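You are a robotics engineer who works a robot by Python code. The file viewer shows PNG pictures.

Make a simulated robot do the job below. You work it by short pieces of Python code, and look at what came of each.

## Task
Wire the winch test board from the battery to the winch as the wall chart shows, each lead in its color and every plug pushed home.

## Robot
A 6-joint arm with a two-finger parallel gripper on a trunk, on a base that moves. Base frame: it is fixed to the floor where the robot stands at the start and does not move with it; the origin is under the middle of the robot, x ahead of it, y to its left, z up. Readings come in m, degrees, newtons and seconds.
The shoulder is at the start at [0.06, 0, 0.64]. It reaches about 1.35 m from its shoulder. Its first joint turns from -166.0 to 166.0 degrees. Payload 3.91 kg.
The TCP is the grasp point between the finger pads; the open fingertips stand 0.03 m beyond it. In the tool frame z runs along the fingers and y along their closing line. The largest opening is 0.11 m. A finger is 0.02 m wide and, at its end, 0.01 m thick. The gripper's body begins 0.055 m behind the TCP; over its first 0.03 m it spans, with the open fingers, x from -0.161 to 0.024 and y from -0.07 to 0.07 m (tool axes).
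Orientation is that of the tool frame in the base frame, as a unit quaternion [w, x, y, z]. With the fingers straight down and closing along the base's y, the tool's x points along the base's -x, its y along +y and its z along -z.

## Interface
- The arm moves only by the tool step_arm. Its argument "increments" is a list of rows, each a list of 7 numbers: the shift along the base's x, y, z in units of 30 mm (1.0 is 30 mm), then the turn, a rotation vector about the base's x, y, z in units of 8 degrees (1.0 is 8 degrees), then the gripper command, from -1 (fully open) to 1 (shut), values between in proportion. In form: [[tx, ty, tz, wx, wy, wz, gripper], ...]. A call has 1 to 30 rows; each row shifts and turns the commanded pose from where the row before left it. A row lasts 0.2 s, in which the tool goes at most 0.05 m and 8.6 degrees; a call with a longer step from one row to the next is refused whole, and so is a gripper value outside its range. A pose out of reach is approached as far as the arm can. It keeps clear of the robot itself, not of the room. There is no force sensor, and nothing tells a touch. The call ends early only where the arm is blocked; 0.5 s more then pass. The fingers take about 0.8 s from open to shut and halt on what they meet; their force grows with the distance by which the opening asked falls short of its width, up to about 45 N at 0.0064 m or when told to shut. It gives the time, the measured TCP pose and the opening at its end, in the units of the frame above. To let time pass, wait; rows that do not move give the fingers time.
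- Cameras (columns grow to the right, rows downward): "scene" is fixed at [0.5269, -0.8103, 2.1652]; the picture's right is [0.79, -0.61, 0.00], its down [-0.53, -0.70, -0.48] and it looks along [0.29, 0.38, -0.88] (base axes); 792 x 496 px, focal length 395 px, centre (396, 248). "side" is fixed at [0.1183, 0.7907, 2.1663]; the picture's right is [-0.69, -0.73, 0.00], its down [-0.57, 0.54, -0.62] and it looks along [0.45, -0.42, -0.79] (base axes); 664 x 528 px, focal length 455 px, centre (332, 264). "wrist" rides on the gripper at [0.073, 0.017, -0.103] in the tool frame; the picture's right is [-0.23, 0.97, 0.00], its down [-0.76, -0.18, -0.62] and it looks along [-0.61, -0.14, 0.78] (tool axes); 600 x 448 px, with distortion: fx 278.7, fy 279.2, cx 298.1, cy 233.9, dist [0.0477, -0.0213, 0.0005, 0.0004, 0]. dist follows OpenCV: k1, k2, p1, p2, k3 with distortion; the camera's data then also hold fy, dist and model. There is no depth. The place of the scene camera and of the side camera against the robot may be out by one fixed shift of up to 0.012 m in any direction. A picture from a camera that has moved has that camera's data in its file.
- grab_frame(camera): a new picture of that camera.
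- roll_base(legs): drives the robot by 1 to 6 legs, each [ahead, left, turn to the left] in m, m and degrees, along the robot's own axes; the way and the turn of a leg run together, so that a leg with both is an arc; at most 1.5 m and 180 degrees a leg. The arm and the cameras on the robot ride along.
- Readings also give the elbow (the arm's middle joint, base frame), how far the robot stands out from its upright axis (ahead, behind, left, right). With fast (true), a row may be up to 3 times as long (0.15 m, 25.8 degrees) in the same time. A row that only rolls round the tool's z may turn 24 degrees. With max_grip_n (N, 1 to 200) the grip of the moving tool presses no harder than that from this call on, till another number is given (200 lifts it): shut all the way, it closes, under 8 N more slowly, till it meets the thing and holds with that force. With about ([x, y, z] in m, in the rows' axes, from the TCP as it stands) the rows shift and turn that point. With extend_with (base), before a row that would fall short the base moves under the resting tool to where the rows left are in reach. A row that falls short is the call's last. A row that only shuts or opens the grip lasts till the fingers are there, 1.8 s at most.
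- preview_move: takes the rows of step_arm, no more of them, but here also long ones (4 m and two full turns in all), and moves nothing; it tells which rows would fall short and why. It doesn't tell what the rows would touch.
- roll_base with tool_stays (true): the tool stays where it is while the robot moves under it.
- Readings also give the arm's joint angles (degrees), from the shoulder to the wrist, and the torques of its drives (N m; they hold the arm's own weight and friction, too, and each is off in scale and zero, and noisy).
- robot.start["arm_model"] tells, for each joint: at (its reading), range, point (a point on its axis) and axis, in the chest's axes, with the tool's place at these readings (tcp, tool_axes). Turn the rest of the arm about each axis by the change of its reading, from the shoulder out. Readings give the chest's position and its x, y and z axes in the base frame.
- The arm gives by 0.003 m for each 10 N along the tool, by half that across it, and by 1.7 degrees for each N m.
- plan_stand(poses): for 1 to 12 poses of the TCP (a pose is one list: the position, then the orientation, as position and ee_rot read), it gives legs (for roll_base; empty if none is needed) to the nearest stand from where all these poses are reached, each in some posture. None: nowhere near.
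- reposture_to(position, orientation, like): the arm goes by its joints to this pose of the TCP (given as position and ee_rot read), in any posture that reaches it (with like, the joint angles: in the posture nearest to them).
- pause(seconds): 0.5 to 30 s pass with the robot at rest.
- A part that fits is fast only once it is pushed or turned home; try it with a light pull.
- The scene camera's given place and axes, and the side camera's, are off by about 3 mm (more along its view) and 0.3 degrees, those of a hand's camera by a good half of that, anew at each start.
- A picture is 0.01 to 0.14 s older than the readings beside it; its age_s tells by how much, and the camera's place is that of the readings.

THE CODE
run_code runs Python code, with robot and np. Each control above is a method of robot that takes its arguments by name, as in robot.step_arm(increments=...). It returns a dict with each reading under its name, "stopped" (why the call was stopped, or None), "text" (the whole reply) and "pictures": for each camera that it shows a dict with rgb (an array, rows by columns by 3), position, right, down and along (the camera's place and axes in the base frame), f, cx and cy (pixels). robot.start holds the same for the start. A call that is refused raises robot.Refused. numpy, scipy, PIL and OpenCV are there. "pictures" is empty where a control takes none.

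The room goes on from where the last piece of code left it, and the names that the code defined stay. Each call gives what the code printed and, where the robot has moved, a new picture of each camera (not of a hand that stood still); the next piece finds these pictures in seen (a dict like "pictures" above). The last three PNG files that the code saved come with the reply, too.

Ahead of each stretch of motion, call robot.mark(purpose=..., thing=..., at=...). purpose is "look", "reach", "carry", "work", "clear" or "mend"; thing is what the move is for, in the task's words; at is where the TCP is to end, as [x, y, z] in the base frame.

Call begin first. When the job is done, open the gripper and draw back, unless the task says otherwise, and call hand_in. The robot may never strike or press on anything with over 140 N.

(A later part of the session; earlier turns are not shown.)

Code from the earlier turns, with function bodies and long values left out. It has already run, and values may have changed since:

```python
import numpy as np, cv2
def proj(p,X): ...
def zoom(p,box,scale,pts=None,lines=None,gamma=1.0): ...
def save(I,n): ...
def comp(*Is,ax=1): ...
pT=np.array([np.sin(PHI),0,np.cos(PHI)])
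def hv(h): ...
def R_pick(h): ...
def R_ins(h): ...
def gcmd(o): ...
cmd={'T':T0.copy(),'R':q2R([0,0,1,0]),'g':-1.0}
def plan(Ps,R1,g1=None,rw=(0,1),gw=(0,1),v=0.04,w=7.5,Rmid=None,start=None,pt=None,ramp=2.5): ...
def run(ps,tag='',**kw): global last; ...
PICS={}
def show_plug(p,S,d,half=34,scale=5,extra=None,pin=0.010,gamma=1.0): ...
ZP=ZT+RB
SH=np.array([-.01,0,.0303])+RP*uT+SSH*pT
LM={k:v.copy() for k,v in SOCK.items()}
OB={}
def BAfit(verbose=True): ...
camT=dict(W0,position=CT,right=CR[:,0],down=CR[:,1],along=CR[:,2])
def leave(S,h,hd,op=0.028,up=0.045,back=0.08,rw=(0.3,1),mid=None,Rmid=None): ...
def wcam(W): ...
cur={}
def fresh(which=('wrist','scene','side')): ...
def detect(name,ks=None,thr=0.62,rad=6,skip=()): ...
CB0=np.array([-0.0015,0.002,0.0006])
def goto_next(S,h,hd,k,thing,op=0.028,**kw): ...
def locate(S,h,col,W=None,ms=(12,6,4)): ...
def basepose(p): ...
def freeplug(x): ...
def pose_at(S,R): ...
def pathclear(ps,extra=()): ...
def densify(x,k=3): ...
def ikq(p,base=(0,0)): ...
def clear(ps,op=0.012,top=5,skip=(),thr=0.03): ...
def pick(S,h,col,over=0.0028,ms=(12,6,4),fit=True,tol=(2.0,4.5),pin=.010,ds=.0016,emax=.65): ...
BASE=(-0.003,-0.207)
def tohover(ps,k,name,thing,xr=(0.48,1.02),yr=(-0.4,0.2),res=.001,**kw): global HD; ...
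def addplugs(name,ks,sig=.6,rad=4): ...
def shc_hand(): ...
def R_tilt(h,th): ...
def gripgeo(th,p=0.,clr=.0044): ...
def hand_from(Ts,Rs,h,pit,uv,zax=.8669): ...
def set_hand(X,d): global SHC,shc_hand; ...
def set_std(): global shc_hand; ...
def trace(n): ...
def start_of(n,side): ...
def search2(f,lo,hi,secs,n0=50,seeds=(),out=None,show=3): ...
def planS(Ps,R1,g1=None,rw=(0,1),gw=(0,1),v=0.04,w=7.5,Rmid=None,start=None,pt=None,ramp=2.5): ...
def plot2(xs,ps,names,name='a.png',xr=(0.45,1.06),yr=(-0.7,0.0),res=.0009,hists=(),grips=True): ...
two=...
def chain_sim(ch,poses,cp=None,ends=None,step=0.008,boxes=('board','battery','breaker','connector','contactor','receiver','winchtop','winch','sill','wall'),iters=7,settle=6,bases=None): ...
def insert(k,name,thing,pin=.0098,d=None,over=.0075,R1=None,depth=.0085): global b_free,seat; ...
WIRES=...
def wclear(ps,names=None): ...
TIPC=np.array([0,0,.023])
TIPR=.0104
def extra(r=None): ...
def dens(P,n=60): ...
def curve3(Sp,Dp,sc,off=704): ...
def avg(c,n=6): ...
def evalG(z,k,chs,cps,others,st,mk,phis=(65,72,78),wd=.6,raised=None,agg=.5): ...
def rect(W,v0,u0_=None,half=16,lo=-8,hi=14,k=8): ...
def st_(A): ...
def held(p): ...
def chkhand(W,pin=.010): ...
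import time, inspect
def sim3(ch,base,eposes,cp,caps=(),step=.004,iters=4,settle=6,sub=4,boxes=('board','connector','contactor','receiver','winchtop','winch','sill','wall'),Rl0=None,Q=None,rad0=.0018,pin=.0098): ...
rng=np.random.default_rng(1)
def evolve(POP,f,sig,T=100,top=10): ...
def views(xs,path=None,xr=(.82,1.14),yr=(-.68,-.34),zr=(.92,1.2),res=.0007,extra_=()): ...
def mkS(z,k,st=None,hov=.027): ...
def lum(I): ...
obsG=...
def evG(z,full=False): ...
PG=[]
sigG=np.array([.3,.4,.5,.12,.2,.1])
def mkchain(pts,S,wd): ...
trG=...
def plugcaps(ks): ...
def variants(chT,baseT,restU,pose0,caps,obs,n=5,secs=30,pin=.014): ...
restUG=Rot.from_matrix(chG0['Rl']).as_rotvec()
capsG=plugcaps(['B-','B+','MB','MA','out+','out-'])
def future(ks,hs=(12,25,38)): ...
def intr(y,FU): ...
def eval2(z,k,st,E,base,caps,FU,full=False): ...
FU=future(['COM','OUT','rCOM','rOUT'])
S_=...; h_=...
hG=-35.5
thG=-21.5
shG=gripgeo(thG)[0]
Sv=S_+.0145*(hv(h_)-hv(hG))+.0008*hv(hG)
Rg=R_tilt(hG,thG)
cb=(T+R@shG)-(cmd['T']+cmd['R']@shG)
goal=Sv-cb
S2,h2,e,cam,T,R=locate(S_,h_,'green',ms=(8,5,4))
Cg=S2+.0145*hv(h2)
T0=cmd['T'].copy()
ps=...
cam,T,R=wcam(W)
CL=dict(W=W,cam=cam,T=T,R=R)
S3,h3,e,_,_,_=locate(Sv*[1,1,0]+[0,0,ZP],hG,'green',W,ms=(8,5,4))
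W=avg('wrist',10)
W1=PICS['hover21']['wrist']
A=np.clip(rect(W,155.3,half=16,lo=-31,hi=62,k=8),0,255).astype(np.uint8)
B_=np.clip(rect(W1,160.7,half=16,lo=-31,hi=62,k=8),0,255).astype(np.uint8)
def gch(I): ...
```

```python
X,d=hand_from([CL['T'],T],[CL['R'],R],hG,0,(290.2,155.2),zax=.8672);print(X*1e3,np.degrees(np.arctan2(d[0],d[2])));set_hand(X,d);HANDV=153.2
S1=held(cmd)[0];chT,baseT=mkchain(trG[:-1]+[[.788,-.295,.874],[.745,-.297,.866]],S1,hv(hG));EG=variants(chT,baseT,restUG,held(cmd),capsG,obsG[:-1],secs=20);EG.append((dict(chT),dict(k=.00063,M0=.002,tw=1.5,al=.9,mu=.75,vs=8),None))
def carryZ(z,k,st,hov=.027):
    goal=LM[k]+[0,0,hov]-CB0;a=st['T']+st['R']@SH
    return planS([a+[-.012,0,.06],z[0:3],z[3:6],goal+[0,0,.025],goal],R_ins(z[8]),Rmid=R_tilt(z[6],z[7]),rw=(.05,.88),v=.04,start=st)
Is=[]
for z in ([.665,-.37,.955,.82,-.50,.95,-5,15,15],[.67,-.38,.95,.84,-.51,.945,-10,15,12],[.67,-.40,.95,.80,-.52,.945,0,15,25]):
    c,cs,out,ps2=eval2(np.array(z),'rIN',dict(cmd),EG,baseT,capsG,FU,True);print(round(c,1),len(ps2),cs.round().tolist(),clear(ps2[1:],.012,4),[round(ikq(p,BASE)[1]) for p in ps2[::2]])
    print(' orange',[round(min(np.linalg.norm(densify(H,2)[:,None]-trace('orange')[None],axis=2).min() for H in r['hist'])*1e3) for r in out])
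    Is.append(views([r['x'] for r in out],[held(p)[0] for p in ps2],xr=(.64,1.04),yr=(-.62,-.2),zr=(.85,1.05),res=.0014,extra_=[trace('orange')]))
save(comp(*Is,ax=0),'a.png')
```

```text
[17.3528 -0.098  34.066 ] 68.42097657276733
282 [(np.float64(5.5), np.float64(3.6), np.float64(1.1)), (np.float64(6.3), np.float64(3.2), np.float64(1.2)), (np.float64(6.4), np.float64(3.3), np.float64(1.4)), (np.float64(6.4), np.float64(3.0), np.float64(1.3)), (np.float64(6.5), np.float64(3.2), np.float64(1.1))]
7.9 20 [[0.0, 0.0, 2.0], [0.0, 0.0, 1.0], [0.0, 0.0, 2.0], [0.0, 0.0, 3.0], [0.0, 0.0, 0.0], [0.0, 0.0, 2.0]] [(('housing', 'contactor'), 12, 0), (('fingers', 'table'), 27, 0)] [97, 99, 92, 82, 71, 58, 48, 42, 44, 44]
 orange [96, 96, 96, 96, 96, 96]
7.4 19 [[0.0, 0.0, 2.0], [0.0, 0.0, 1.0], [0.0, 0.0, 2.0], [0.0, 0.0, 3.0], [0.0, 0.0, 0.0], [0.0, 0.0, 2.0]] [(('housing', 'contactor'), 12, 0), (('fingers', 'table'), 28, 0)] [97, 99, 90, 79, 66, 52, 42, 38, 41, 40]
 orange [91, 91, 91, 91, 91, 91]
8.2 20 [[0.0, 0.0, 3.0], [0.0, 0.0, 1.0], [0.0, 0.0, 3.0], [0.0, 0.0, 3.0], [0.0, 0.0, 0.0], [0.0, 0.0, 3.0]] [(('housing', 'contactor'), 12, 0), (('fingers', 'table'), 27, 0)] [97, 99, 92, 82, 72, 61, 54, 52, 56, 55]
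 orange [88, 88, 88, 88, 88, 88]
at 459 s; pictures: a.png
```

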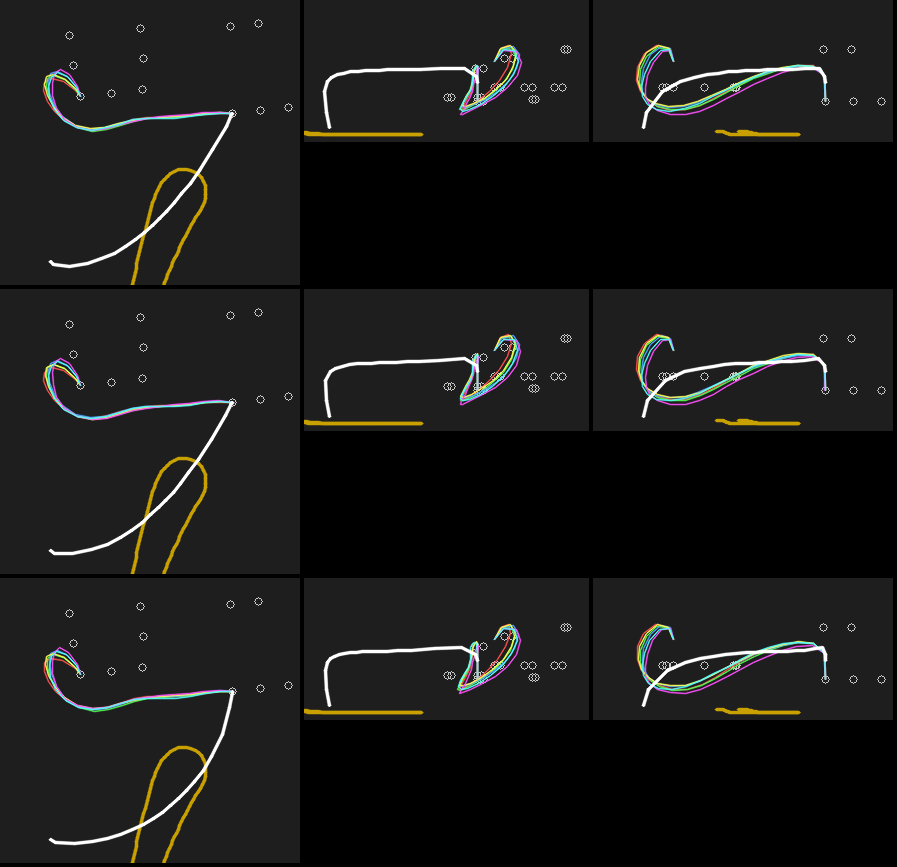

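```python
ps=carryZ(np.array([.67,-.38,.95,.84,-.51,.947,-10,15,14]),'rIN',cmd)
tohover(ps,'rIN','hover22','green lead, plug for receiver IN',xr=(0.65,1.1),yr=(-0.7,-0.15),res=.0007)
save(chkhand(avg('wrist',4),.014),'c.png')
```

```text
hover22 n 19 t 462.8 err mm [-5.7  0.8 -1.4] deg [ 0.19  0.3  -0.23] open 0.0106 q [31.1, 13.8, 0.0, 98.2, 81.8, 42.1, -99.3] tq [-1.19, -41.16, 1.34, -19.89, 0.95, -0.02, 0.4]
at 463 s; pictures: scene, wrist, side, a.png, b.png, c.png
```

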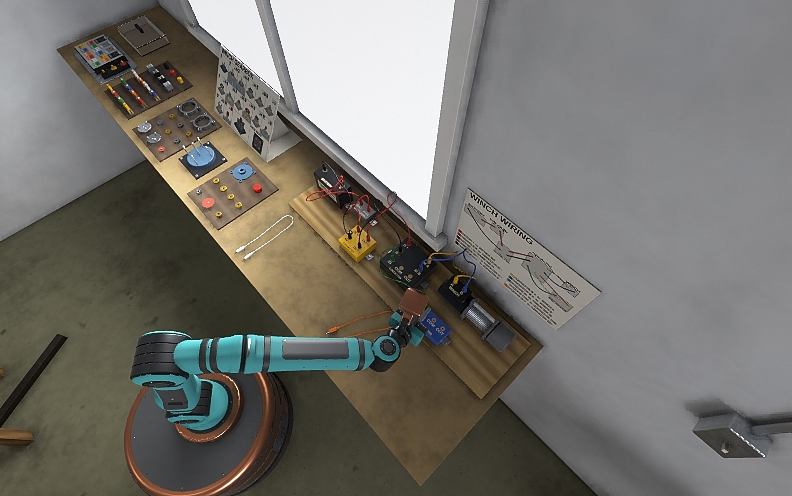

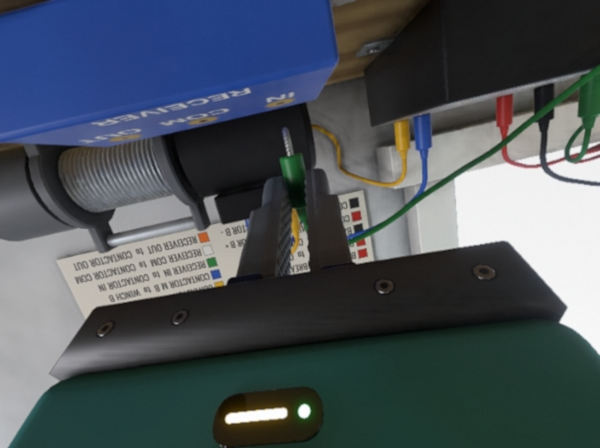

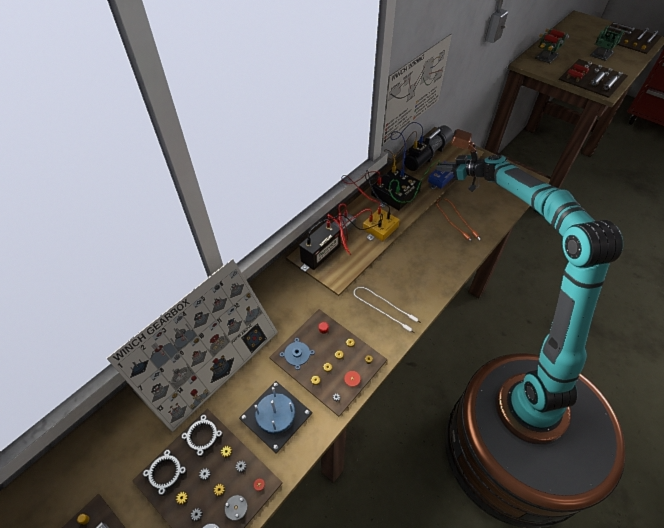

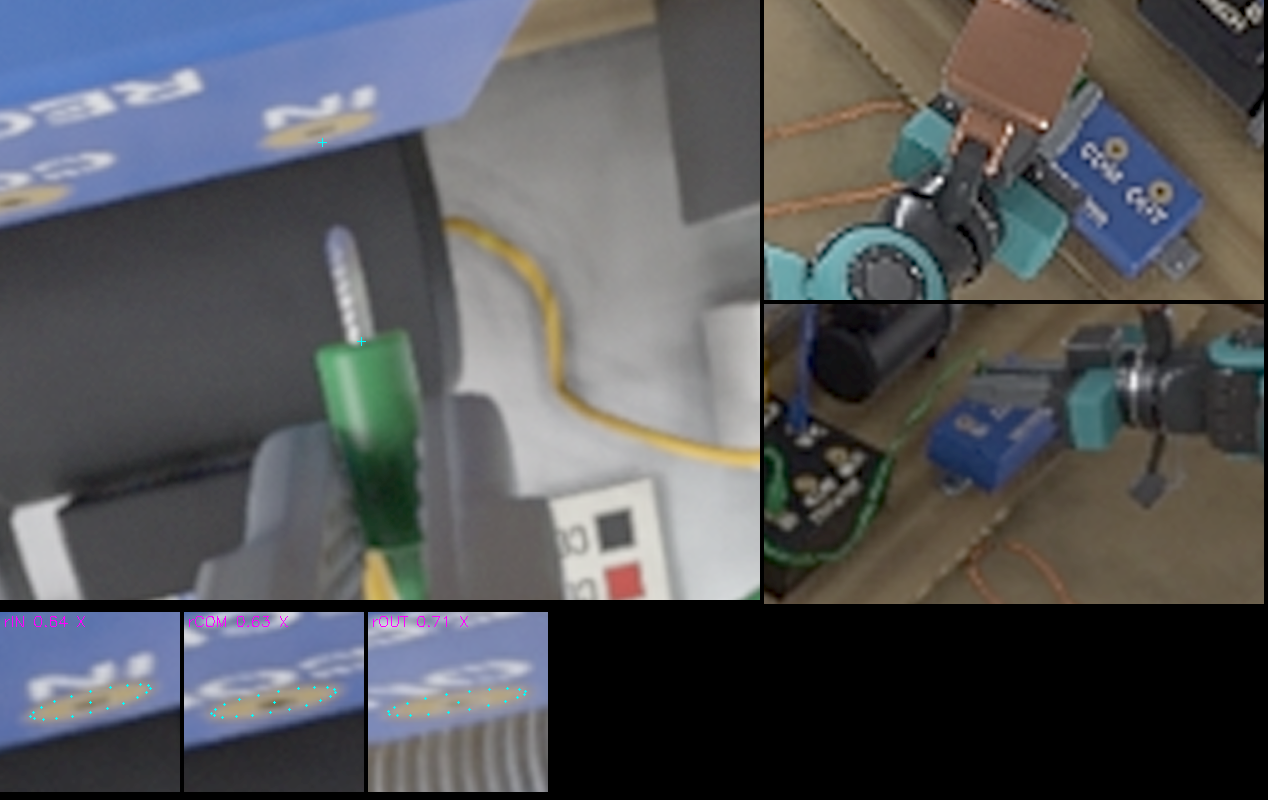

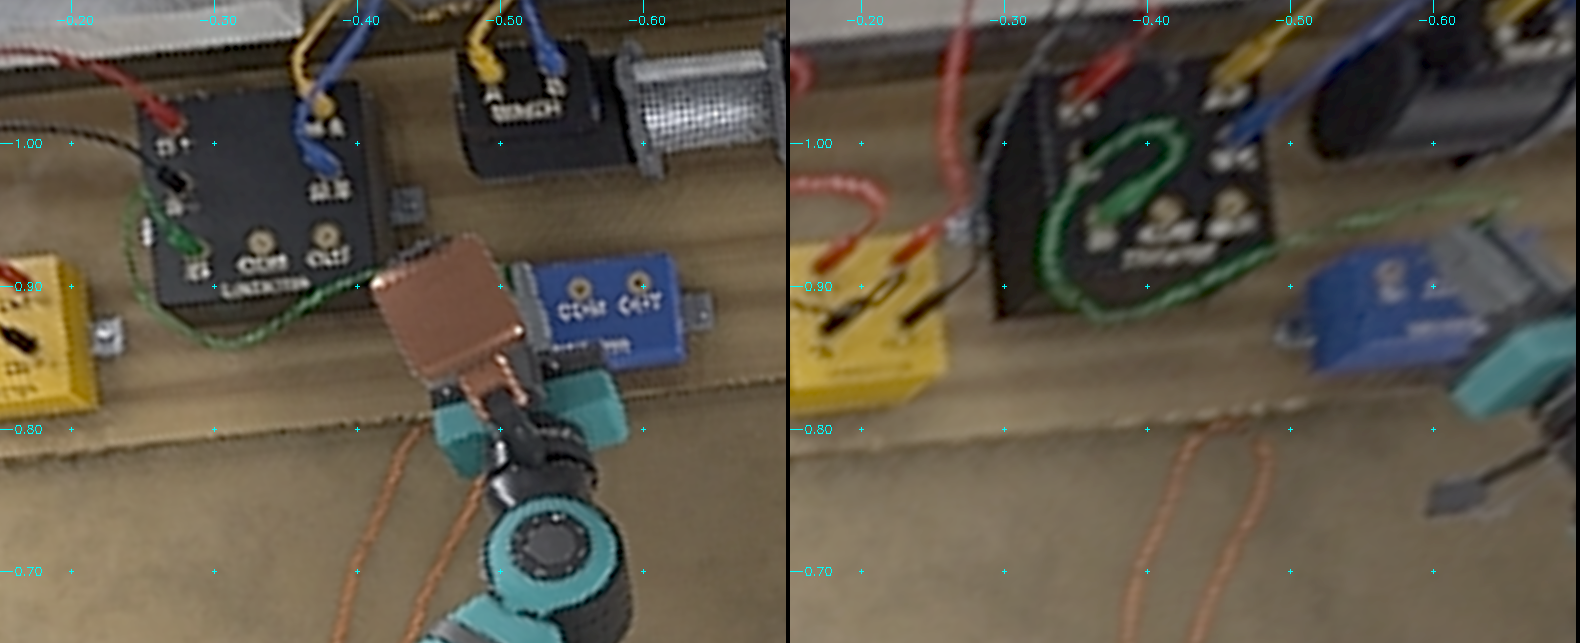

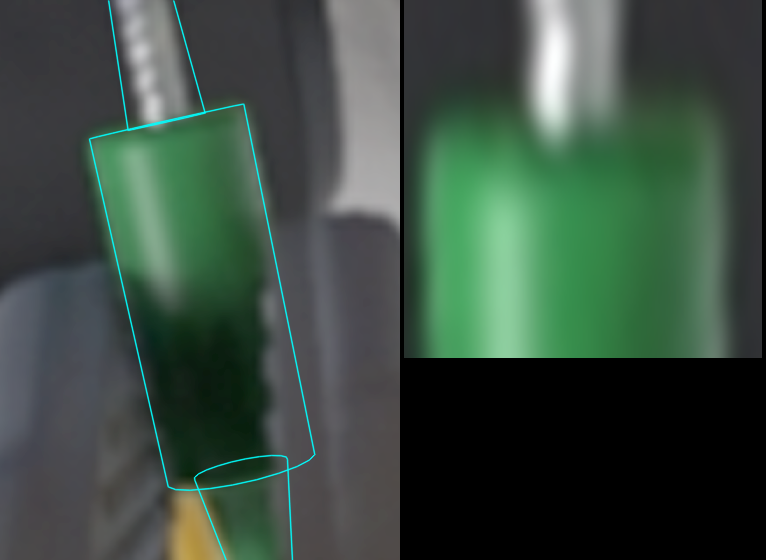

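```python
Tl=detect('hover22',['rIN','rCOM','rOUT'],thr=.72);I1=addplugs('hover22',['MB','MA','B+','IN']);OFFS=BAfit()
d,sg=OFFS('hover22','rIN',shc_hand());print((d*1e3).round(1),(sg*1e3).round(1),[LM[k].round(4) for k in('rIN','rCOM','rOUT')],[n for n,k in OB if k=='rIN'])
W=avg('wrist',10)
A=np.clip(rect(W,155.2,u0_=290.2,half=15,lo=-32,hi=12,k=14),0,255).astype(np.uint8);B_=np.clip(rect(W1,160.7,half=15,lo=-32,hi=12,k=14),0,255).astype(np.uint8)
save(comp(comp(Tl,I1),comp(A,lum(A),lum(B_)),ax=0),'a.png')
g=rect(W,155.2,u0_=290.2,half=15,lo=-8,hi=8,k=2)@[.299,.587,.114];print(g[::2,::2].round().astype(int)[4:13,2:29])
```

```text
hover22 MB 1.68 [-0.6 -2.4]
hover22 MA 1.73 [-1.3 -4.9]
hover22 B+ 1.74 [-0.  -2.8]
hover22 IN 0.92 [ 1.8 -3.7]
BA rms 0.88 mount [ 2.   0.1 -3.9 -2.2 -4.3 -2.1] cb [-2.6  1.1  0.5] ep [ 0.6 -0.  -1.7] bad [(('hover22', 'MA'), [1.8, 7.2])]
[  2.2   0.6 -26. ] [0.5 0.1 0.1] [array([ 0.8811, -0.5243,  0.9087]), array([ 0.8853, -0.5641,  0.9087]), array([ 0.8893, -0.6038,  0.9087])] ['S', 'D', 'view8', 'view11', 'view16', 'hover22']
[[ 33  33  33  33  32  32  32  32  32  47  97 154 155 116 104 113  94  50  30  32  32  32  33  32  32  32  32]
 [ 33  33  33  33  32  32  32  32  32  47 102 173 182 130 103 110  89  46  30  31  32  32  32  32  32  32  32]
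 [ 33  33  33  32  32  32  32  32  32  52 116 183 175 123 102 107  86  48  33  33  33  33  33  33  32  32  32]
 [ 33  33  34  35  37  37  37  38  38  55 115 176 161 108  94 100  82  55  42  41  41  40  41  42  37  33  33]
 [ 33  35  47  54  56  55  52  54  55  56  85 127 128  88  70  74  67  57  51  50  49  48  51  55  51  38  33]
 [ 32  43  67  76  74  73  71  73  74  67  64  75  77  64  56  56  57  55  51  49  49  50  53  60  62  45  34]
 [ 31  49  82  88  86  87  92  94  92  85  76  71  69  67  65  62  62  60  56  54  53  54  58  67  66  46  33]
 [ 31  52  86  93  92  98 109 116 116 105  94  84  78  75  73  71  68  66  62  59  58  59  64  72  70  49  34]
 [ 32  53  84  92  95 103 116 129 129 117 100  87  80  76  74  72  69  66  63  59  58  60  65  72  75  52  34]]
at 463 s; pictures: a.png
```

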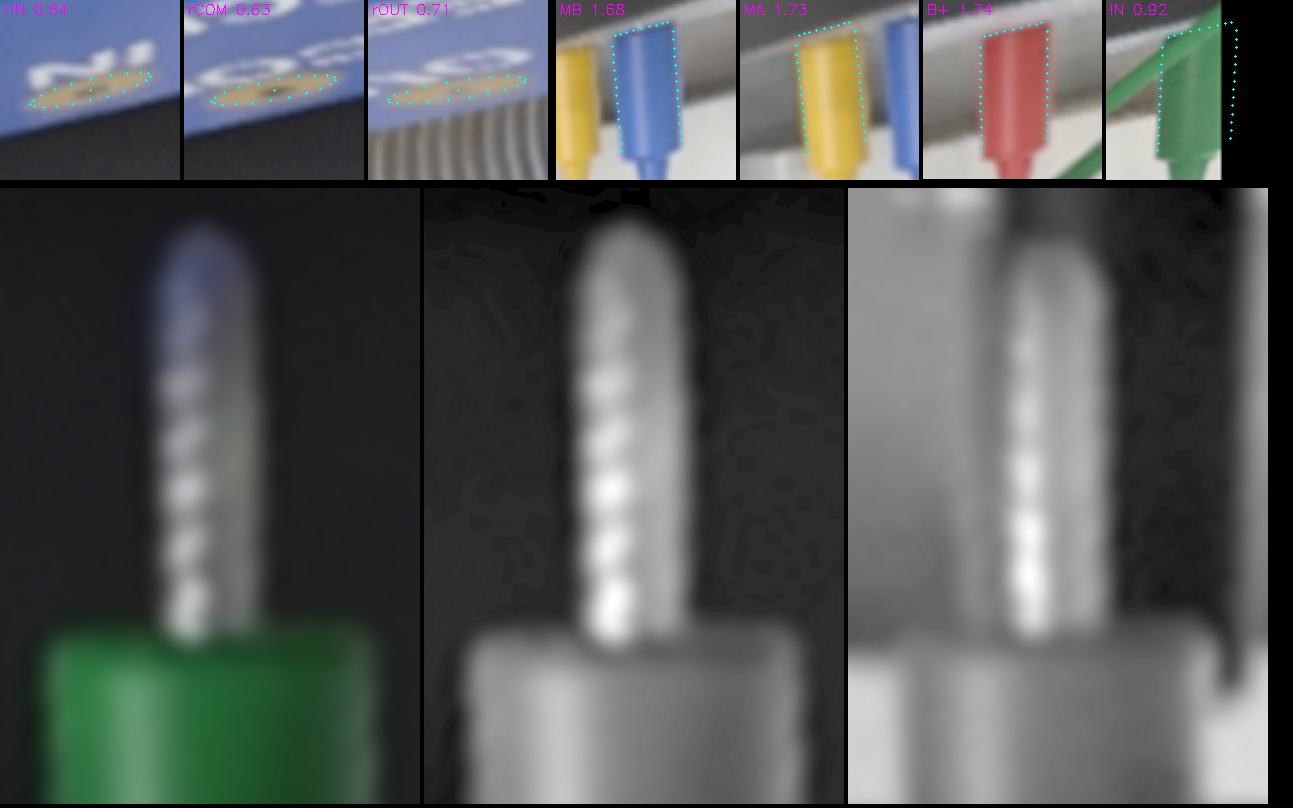

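```python
for k in ('MA','IN'): OB.pop(('hover22',k))
OFFS=BAfit();d,sg=OFFS('hover22','rIN',shc_hand());print((d*1e3).round(1),(sg*1e3).round(1))
Tt,Rt=PICS['hover22']['tool'];print('pin tilt',np.degrees(Rt@pT)[:2].round(2))
print(clear([dict(cmd,T=cmd['T']+d+CB0+[0,0,-.004])],.012,4))
ok=insert('rIN','hover22','green plug in receiver IN',pin=.0142,d=d,over=.0085,depth=.0085);print(ok)
```

```text
BA rms 0.85 mount [ 2.   0.1 -3.8 -2.4 -4.1 -2. ] cb [-2.6  1.1  0.5] ep [ 0.7  0.  -1.4] bad []
[  2.5   0.6 -26. ] [0.5 0.1 0.1]
pin tilt [-0.11  0.28]
[(('fingers', 'receiver'), 3, 0), (('camera', 'table'), 18, 0)]
d [  2.5   0.6 -26. ]
half n 5 t 464.3 err mm [-4.7  0.9  2. ] deg [ 0.26  0.47 -0.17] open 0.0106 q [30.9, 14.6, 0.0, 99.0, 83.3, 41.7, -101.4] tq [-2.41, -38.54, 1.04, -18.79, 0.96, -0.13, 0.26] 
lag 2.7
home n 5 t 465.4 err mm [-5.5  1.5  7.9] deg [ 0.48 -0.5  -0.1 ] open 0.0106 q [31.0, 14.9, 0.0, 99.9, 85.8, 41.9, -104.1] tq [-1.01, -27.73, 0.82, -10.82, -1.12, -0.82, 0.51] 
gap 0.7
pull n 4 t 466.3 err mm [-4.2  1.2 -1.8] deg [0.31 1.14 0.06] open 0.0106 q [30.9, 14.9, 0.0, 99.2, 82.6, 41.7, -101.0] tq [-2.38, -47.08, 1.14, -26.72, 2.9, -0.46, 0.12] 
gap in pull 1.2
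True
at 466 s; pictures: scene, wrist, side, a.png
```

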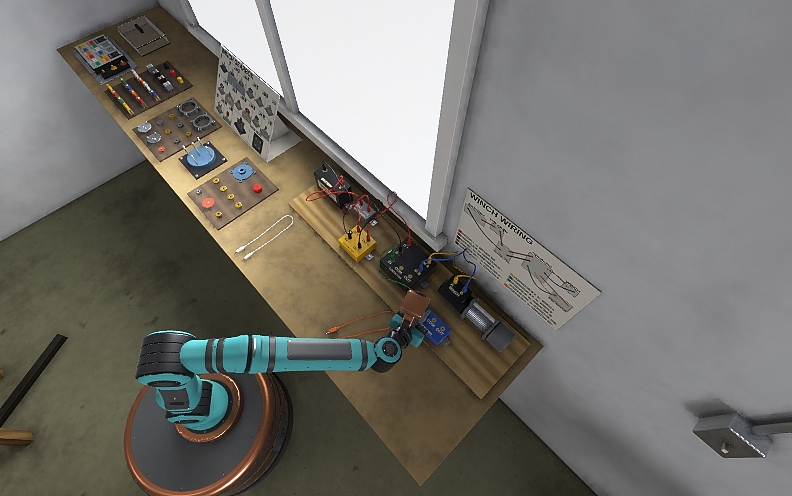

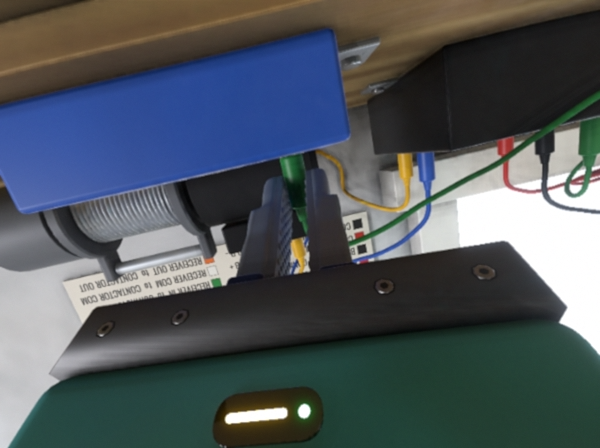

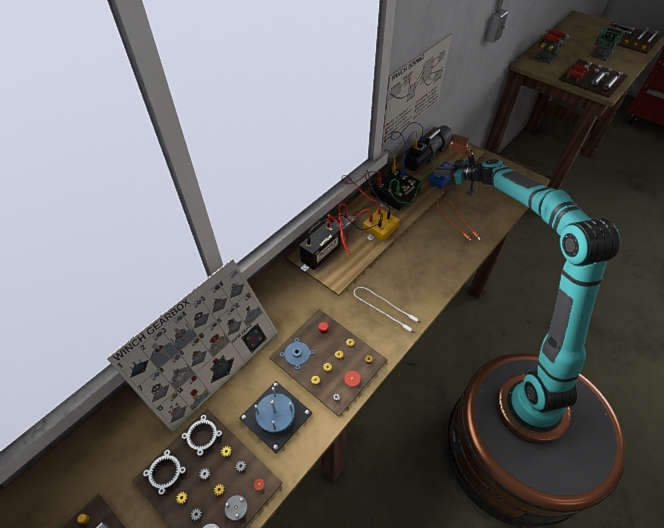

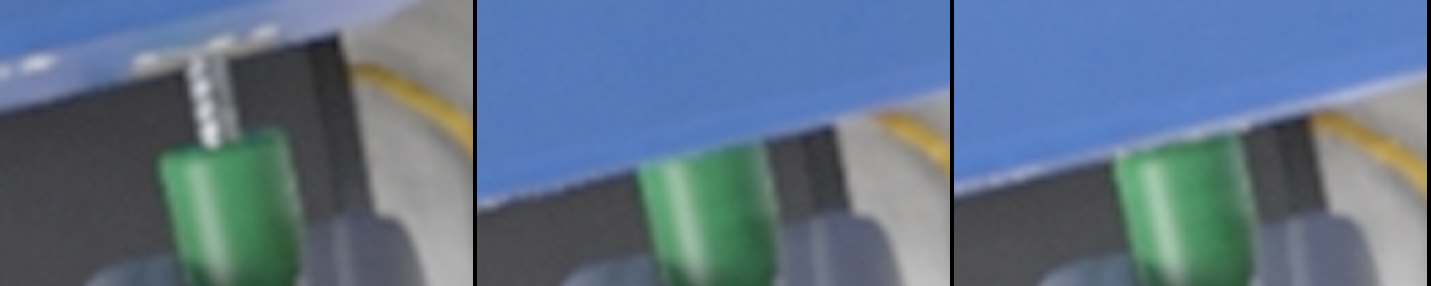

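```python
W=avg('wrist',8);cur['scene']=avg('scene',6);cur['side']=avg('side',6)
save(zoom(dict(camT,rgb=W['rgb']),(260,138,320,172),14,gamma=.7),'b.png');bx=two(np.array([.88,-.39,.93]),44,8)
```

```text
at 466 s; pictures: b.png, a.png
```

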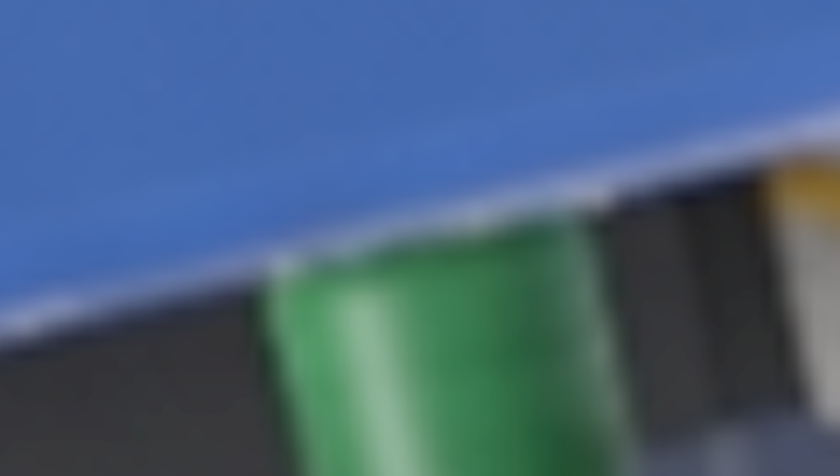

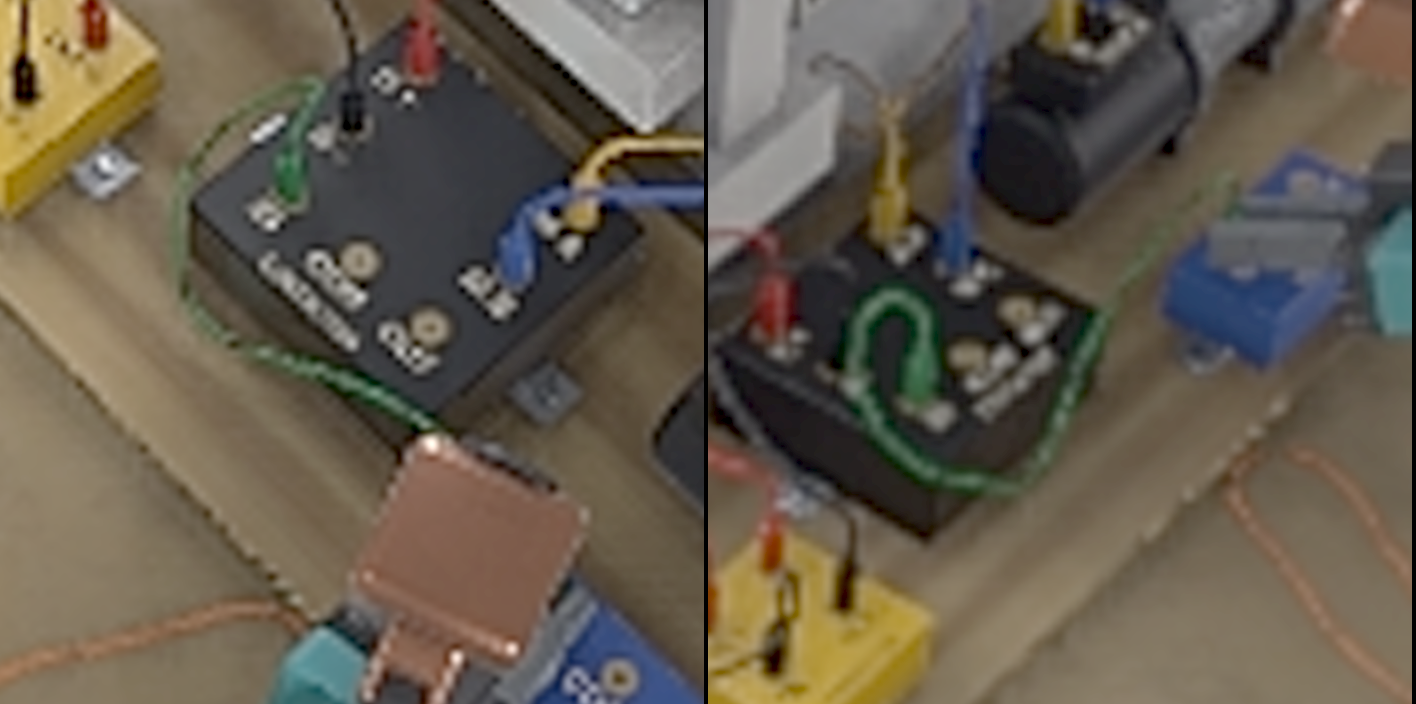

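```python
Sg=[(300,120),(315,88),(270,100),(215,135),(185,190),(180,260),(195,315),(240,350),(300,366),(370,392),(430,428)]
Dg=[(922,350),(915,305),(890,290),(862,315),(852,365),(868,420),(910,465),(965,487),(1015,488),(1050,440),(1080,370),(1110,305),(1160,240),(1220,180)]
G3=curve3(Sg,Dg,8,708);print(G3.round(3))
sel=[(c,z) for c,z in PG if z[1]<2.2][:6];print([(round(c,1),z.round(2).tolist()) for c,z in sel])
set_std()
PG2=list(sel)
def evG2(z): return evG(z)+30*max(0,z[1]-1.8)+6*max(0,abs(z[4])-.5)
PG2=[(evG2(z),z) for c,z in [(c,z) for c,z in PG if z[1]<2.6][:25]];evolve(PG2,evG2,sigG*1.5,70)
for c,z in PG2[:6]: print(round(c,1),z.round(2),freeplug(evG(z,True)[1]))
```

```text
[[ 0.929 -0.289  0.938  0.2  ]
 [ 0.936 -0.291  0.963  0.1  ]
 [ 0.906 -0.299  0.996  0.3  ]
 [ 0.895 -0.272  0.936  0.   ]
 [ 0.872 -0.281  0.924  0.2  ]
 [ 0.832 -0.335  0.993  0.   ]
 [ 0.844 -0.327  0.912  1.   ]
 [ 0.855 -0.345  0.892  1.4  ]
 [ 0.864 -0.375  0.915  0.   ]
 [ 0.876 -0.408  0.928  0.   ]
 [ 0.889 -0.433  0.918  0.   ]]
[(np.float64(15.7), [-0.38, 2.04, -0.34, 0.66, -1.35, 0.03]), (np.float64(16.1), [-0.13, 1.96, -0.3, 0.28, -0.87, -0.14]), (np.float64(16.4), [-0.05, 1.54, -0.11, 0.1, -1.17, -0.12]), (np.float64(16.5), [-0.41, 2.05, -0.29, 0.7, -1.29, 0.02]), (np.float64(16.8), [-0.37, 2.03, -0.28, 0.78, -1.23, 0.1]), (np.float64(16.8), [0.01, 0.34, -0.18, 0.29, -0.6, -0.16])]
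15.6 [ 0.04  0.08  0.09  0.13 -0.62 -0.34] (array([ 0.691, -0.28 ,  0.866]), -2, 2)
16.1 [ 0.11  1.74 -0.1   0.2  -0.27 -0.33] (array([ 0.691, -0.274,  0.865]), -4, 2)
16.2 [ 0.05  1.76 -0.13  0.19 -0.29 -0.34] (array([ 0.688, -0.274,  0.865]), -3, 2)
16.6 [ 0.04  0.77 -0.19  0.3  -0.41 -0.22] (array([ 0.691, -0.272,  0.865]), -6, 2)
16.7 [-0.02  0.66 -0.24  0.36 -0.41 -0.23] (array([ 0.691, -0.272,  0.865]), -7, 2)
16.9 [ 0.02  0.6  -0.18  0.29 -0.42 -0.21] (array([ 0.691, -0.272,  0.865]), -6, 2)
at 466 s; pictures: none, as the robot has not moved
```

```python
GW=np.array([[.9056,-.312,.964],[.915,-.305,.985],[.935,-.292,.975],[.928,-.278,.95],[.895,-.272,.933],[.868,-.282,.922],[.848,-.31,.912],[.85,-.345,.91],[.864,-.375,.915],[.876,-.408,.928],[.884,-.46,.947],[.883,-.505,.962],[.881,-.524,.945]])
WIRES['g']=dens(GW,80)
cpW=[dict(k=.0012,M0=1.1e-4,tw=1.1,al=.13,mp=.135,mu=.5,lim=9,vs=8),dict(k=.00128,M0=5.7e-4,tw=.9,al=.2,mp=.19,mu=.5,lim=9,vs=8),dict(k=.0008,M0=7.7e-4,tw=.75,al=.68,mp=.07,mu=.72,lim=9,vs=8)]
othW=trace('orange');OW={}
for side in 'LR':
  ch,st=start_of('white',side)
  for k,phis,hl in (('COM',(65,68,70),(12,45)),('rCOM',(65,72,78),(12,60))):
    f=lambda z:evalG(z,k,[ch]*3,cpW,othW,st,mkS,phis=phis)
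    lo=[.46,-.35,.93,.58,-.62,.96,-35,0,hl[0]];hi=[.70,.1,1.12,.88,-.15,1.15,30,45,hl[1]]
    print(side,k);OW[side,k]=search2(f,lo,hi,65,n0=20,seeds=[[.55,-.08,.98,.74,-.30 if k=='COM' else -.45,1.02,0,20,20]],show=2)
I=[plot2(OW[s][0][2],OW[s][0][3],['orange'],'a.png',xr=(0.45,1.0),yr=(-0.68,0.12),res=.0016) for s in OW];save(comp(comp(*I[:2]),comp(*I[2:]),ax=0),'a.png')
```

```text
L 0.43
L COM
n 133
  0.005 0.013 25 [ 0.59 -0.07  0.95  0.77 -0.53  1.06 14.71  6.06 43.06] [(array([ 0.655, -0.112,  0.867]), -74, -3), (array([ 0.641, -0.104,  0.866]), -62, -2), (array([ 0.662, -0.17 ,  0.866]), -36, 0)]
  0.004 0.011 25 [ 0.54 -0.02  0.99  0.8  -0.54  1.03 18.43 20.3  40.26] [(array([ 0.637, -0.119,  0.867]), -69, -3), (array([ 0.621, -0.112,  0.866]), -53, -2), (array([ 0.654, -0.15 ,  0.868]), -52, -4)]
L rCOM
n 133
  0.018 0.025 25 [ 0.53 -0.1   1.01  0.63 -0.53  0.98 -0.81 25.02 18.08] [(array([ 0.635, -0.232,  0.867]), -53, -3), (array([ 0.637, -0.232,  0.866]), -52, -2), (array([ 0.642, -0.259,  0.868]), -52, -4)]
  0.018 0.025 25 [ 0.48 -0.15  1.    0.59 -0.46  0.99 -4.31 21.67 12.  ] [(array([ 0.64 , -0.226,  0.867]), -53, -3), (array([ 0.639, -0.229,  0.866]), -52, -2), (array([ 0.632, -0.264,  0.868]), -49, -4)]
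L 0.43
R COM
n 138
  0.005 0.013 27 [  0.66   0.1    1.02   0.84  -0.54   0.96 -31.89  44.82  12.64] [(array([ 0.704, -0.104,  0.867]), -83, -3), (array([ 0.702, -0.103,  0.866]), -81, -3), (array([ 0.702, -0.139,  0.866]), -63, -1)]
  0.004 0.012 27 [  0.64   0.08   1.02   0.88  -0.52   0.97 -35.    43.99  12.91] [(array([ 0.71 , -0.089,  0.867]), -83, -3), (array([ 0.708, -0.089,  0.866]), -82, -3), (array([ 0.7  , -0.134,  0.866]), -51, 0)]
R rCOM
n 141
  0.017 0.024 24 [ 0.66 -0.07  0.94  0.77 -0.58  1.   24.23 18.58 60.  ] [(array([ 0.688, -0.208,  0.866]), -51, -2), (array([ 0.683, -0.212,  0.866]), -49, -2), (array([ 0.683, -0.246,  0.866]), -55, -1)]
  0.017 0.024 24 [ 0.68 -0.11  0.95  0.78 -0.55  0.99 27.3  17.94 60.  ] [(array([ 0.693, -0.201,  0.866]), -53, -2), (array([ 0.688, -0.206,  0.866]), -51, -2), (array([ 0.693, -0.238,  0.866]), -56, -1)]
at 466 s; pictures: a.png
```

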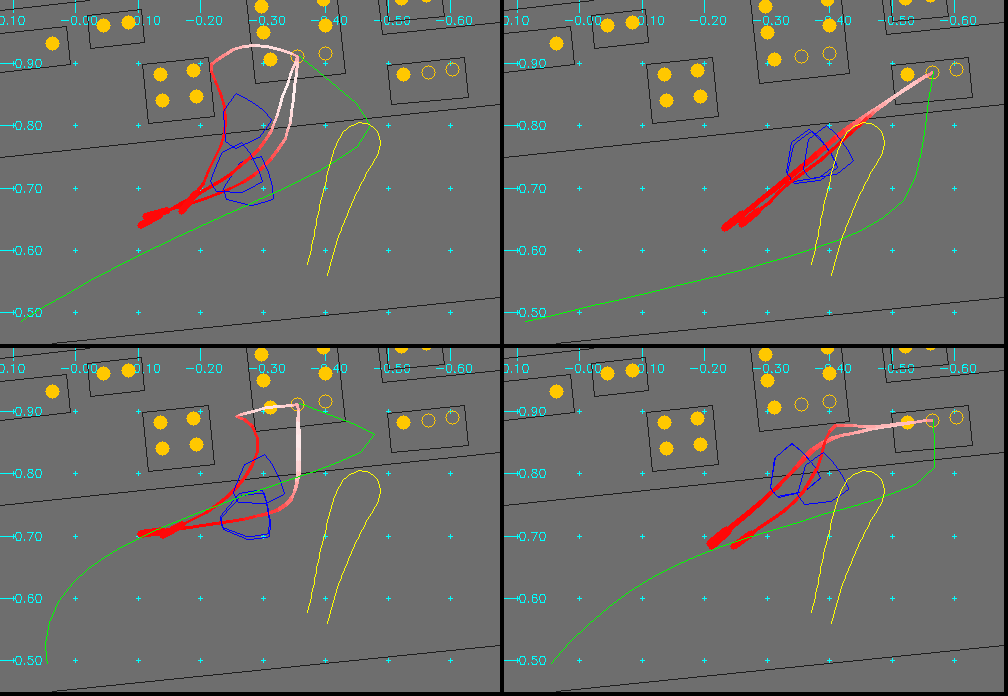

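```python
capsW=plugcaps(['B-','B+','MB','MA','IN','rIN'])+[(a,b,.0015) for a,b in zip(GW[4:-1],GW[5:])]
def firststate(ch,st,ps,k,cps):
    out=[];fin=pose_at(LM[k],ps[-1]['R'])
    for cp_ in cps:
        x,c2,hist=chain_sim(ch,[dict(st)]+ps+[fin],cp_,step=.014,iters=5,settle=10);S,h,pit=freeplug(x);S=x[-1].copy();out.append((c2,cp_,basepose(fin),pose_at(S,R_pick(h))))
    return out
def eval3(z,k,states,caps,FU,oth,full=False):
    cs=[];out=[]
    for ch,cp_,base,st in states:
        ps=carryZ(z,k,st);pc=pathclear(ps[2::2]+ps[-1:])
        if pc<.012 and not full: return 100-pc*1e3
        if not cs and not full and any(q is None or q[1]>111 for q in [ikq(p,BASE) for p in ps[1::3]]): return 120
        ep=[held(st)]+[held(p) for p in ps]+[(LM[k],ps[-1]['R'])];tight=max(np.linalg.norm(e[0]+[0,0,.036]-base[0]) for e in ep[4:])
        r=sim3(ch,base,ep,dict(cp_,mu=.8),caps,step=.008,rad0=.0015,pin=.014,settle=5);y=r['y'];out.append(r)
        low=y[:,2]<LM[k][2]+.03;d=np.linalg.norm(y[low,:2]-LM[k][:2],axis=1).min() if low.any() else .1;I=intr(y,FU) if FU else np.ones((1,2))
        do=np.linalg.norm(y[:,None,:2]-oth[None,:,:2],axis=2).min() if len(oth) else 1
        cs.append([np.maximum(0,.025-d)*1e3*1.5+min(r['hf'],1)*10,np.maximum(0,.02-I[:,0]).sum()*1e3,np.maximum(0,.012-I[:,1]).sum()*1e3*.5,max(0,.03-do)*1e3,max(0,tight-.36)*500])
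    cs=np.array(cs);c=cs.sum(1).mean()+.3*len(ps);return (c,cs,out,ps) if full else c
FU=future(['OUT','rOUT']);RES3={}
for side,k1,k2,lo_,hi_ in (('L','rCOM','COM',[.58,-.45,.93,.70,-.50,.96,-50,0,12],[.80,-.15,1.2,.98,-.20,1.25,30,50,45]),('R','rCOM','COM',[.58,-.45,.93,.70,-.50,.96,-50,0,12],[.80,-.15,1.2,.98,-.20,1.25,30,50,45]),('L','COM','rCOM',[.60,-.45,.93,.70,-.65,.94,-50,0,12],[.80,-.15,1.2,.98,-.35,1.25,30,50,60])):
    ch,st=start_of('white',side);states=firststate(ch,st,OW[side,k1][0][3],k1,cpW);lo_=np.array(lo_);hi_=np.array(hi_)
    f3=lambda z:eval3(np.clip(z,lo_,hi_),k2,states,capsW,FU,othW);P3=[];t0=time.time()
    while time.time()-t0<45: z=rng.uniform(lo_,hi_);P3.append((f3(z),z))
    evolve(P3,f3,(hi_-lo_)*.12,45,top=6);z=np.clip(P3[0][1],lo_,hi_);RES3[side,k1]=eval3(z,k2,states,capsW,FU,othW,True)+(z,)
    print(side,k1,len(P3),[round(c,1) for c,_ in P3[:6]],z.round(2).tolist(),RES3[side,k1][1].round().tolist())
save(comp(*[views([r['x'] for r in v[2]],[held(p)[0] for p in v[3]],xr=(.64,1.06),yr=(-.68,-.2),zr=(.85,1.17),res=.0014,extra_=[othW,GW]) for v in RES3.values()],ax=0),'a.png')
```

```text
L 0.43
L rCOM 70 [np.float64(7.2), np.float64(7.2), np.float64(7.2), np.float64(7.2), np.float64(7.5), np.float64(7.5)] [0.73, -0.4, 0.93, 0.87, -0.44, 1.25, 7.51, 50.0, 32.58] [[0.0, 0.0, 0.0, 0.0, 0.0], [0.0, 0.0, 0.0, 0.0, 0.0], [0.0, 0.0, 0.0, 0.0, 0.0]]
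L 0.43
R rCOM 71 [np.float64(6.9), np.float64(6.9), np.float64(6.9), np.float64(6.9), np.float64(6.9), np.float64(6.9)] [0.71, -0.36, 0.97, 0.81, -0.45, 1.18, 6.88, 22.04, 21.82] [[0.0, 0.0, 0.0, 0.0, 0.0], [0.0, 0.0, 0.0, 0.0, 0.0], [0.0, 0.0, 0.0, 0.0, 0.0]]
L 0.43
L COM 63 [np.float64(6.3), np.float64(6.3), np.float64(6.3), np.float64(6.3), np.float64(6.3), np.float64(6.3)] [0.69, -0.15, 0.99, 0.93, -0.47, 1.02, -18.7, 22.26, 12.0] [[0.0, 0.0, 0.0, 0.0, 0.0], [0.0, 0.0, 0.0, 0.0, 0.0], [0.0, 0.0, 0.0, 0.0, 0.0]]
at 466 s; pictures: a.png
```

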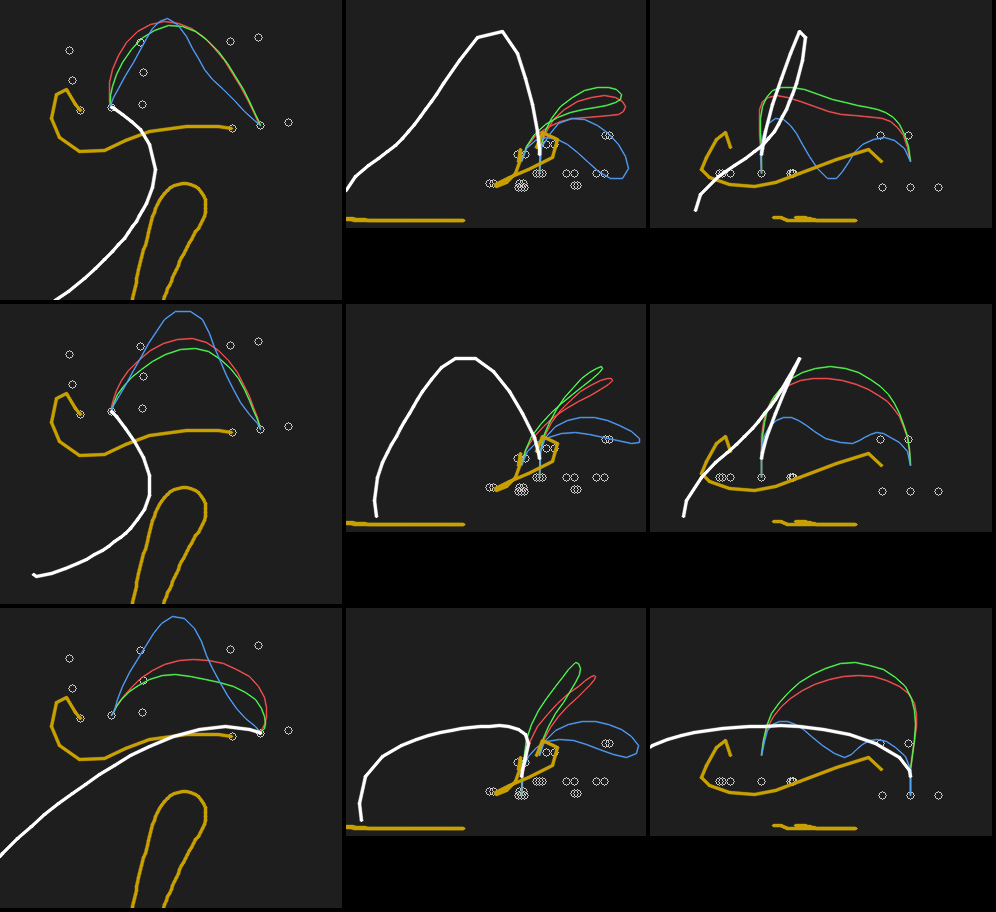

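```python
SW=np.array([0.485,0.089,ZP]);hW=7
p0,ps=leave(SW,hW,14,.024,back=.08,rw=(.2,.95))
print(len(ps),wclear(ps),np.array([p['T'] for p in ps[::3]]).round(2).tolist(),[np.round(ikq(p,BASE)).tolist() for p in ps[::4]+ps[-1:]])
if goto_next(SW,hW,14,'receiver IN','white lead, left plug',op=.024,back=.08,rw=(.2,.95)):
    S_,h_,e_,cam_,T_,R_=locate(SW,hW,'white');print(S_,h_,e_);save(show_plug(cam_,S_,hv(h_),50,6,pin=.014),'a.png')
```

```text
22 {} [[0.85, -0.53, 0.94], [0.77, -0.5, 0.97], [0.7, -0.41, 0.99], [0.65, -0.3, 1.0], [0.61, -0.19, 1.0], [0.57, -0.08, 0.99], [0.53, 0.03, 0.97], [0.51, 0.09, 0.94]] [[19.0, 42.0, 1.0], [7.0, 44.0, 1.0], [-2.0, 57.0, 1.0], [-2.0, 80.0, 1.0], [2.0, 98.0, 1.0], [8.0, 103.0, 1.0], [8.0, 102.0, 1.0]]
22 [(('fingers', 'plug rIN'), 3, 0), (('fingers', 'receiver'), 11, 0), (('camera', 'table'), 26, 0)] at grip [(('fingers', 'table'), 0, 0), (('housing', 'table'), 19, 0)]
open n 1 t 466.9 err mm [-2.3  2.6 -0.5] deg [ 0.24  0.21 -0.49] open 0.0242 q [30.7, 14.8, 0.0, 99.3, 84.1, 41.1, -102.2] tq [-0.18, -43.01, 1.26, -19.91, 0.94, 0.23, 0.4] 
pre n 22 t 472.4 err mm [-4.3  0.1 -1.2] deg [-0.24 -0.01 -0.13] open 0.0242 q [-30.2, 2.8, 0.0, 103.3, 9.4, 97.1, 22.2] tq [-0.51, -29.61, 1.09, -18.94, 0.34, 0.21, 0.32] 
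[0.4838 0.089  0.866 ] 5.856794276134441 0.26780018649593496
at 472 s; pictures: scene, wrist, side, a.png
```

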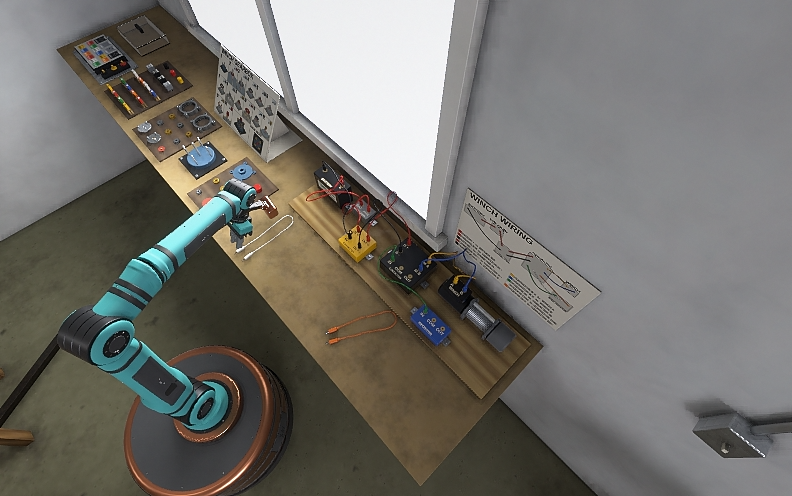

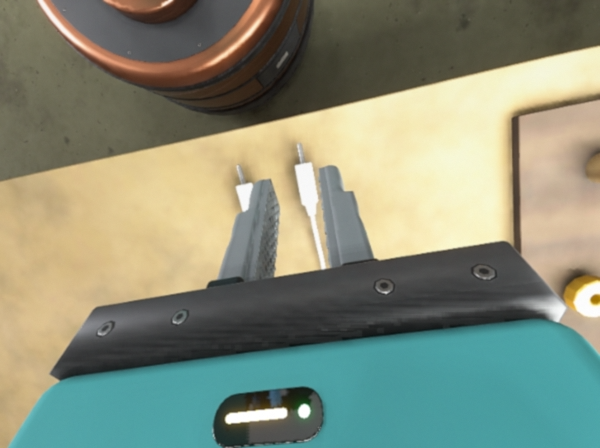

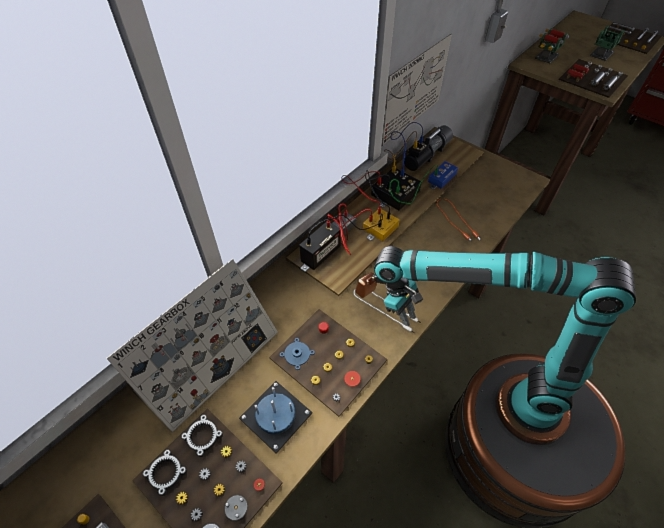

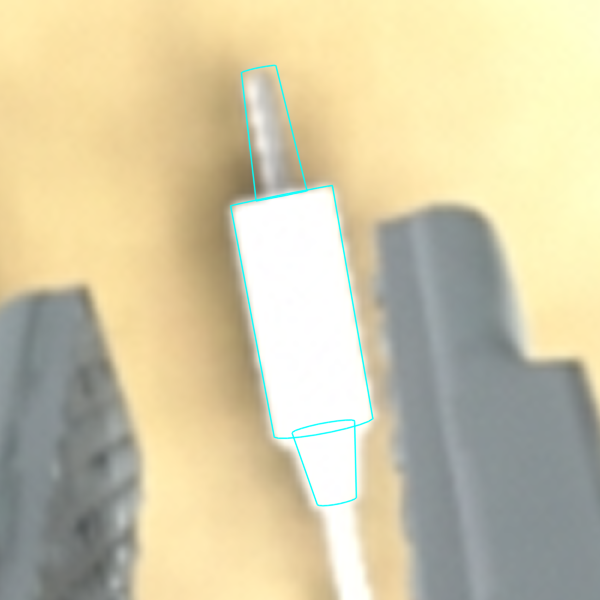

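```python
ok=pick(S_,h_,'white',fit=False,over=.0018,pin=.014,ds=.0010);print(ok,extra())
```

```text
plug [0.4838 0.089  0.866 ] 5.9 0
[(('fingers', 'table'), -2, 0), (('housing', 'table'), 17, 0)]
down n 5 t 473.7 err mm [-2.1  1.4  1.9] deg [-0.14  0.2  -0.08] open 0.0242 q [-30.1, 4.1, 0.0, 106.5, 9.8, 92.5, 22.4] tq [-1.06, -27.17, 1.15, -14.23, 0.26, 0.53, 0.31] 
at bottom: along 2.6 side -0.9 dh 0.9 e 0.31 corner z 0.8609
close n 1 t 474.3 err mm [-2.6  1.9  1.9] deg [-0.01 -0.02 -0.1 ] open 0.0101 q [-30.1, 4.0, 0.0, 106.5, 9.9, 92.4, 22.4] tq [0.5, -26.51, 0.57, -15.4, -0.25, 0.27, 0.27] 
in hand [ 2.15 -0.35] 159.3
True (array([2.88, 3.2 ]), 0.5)
at 474 s; pictures: scene, wrist, side, a.png
```

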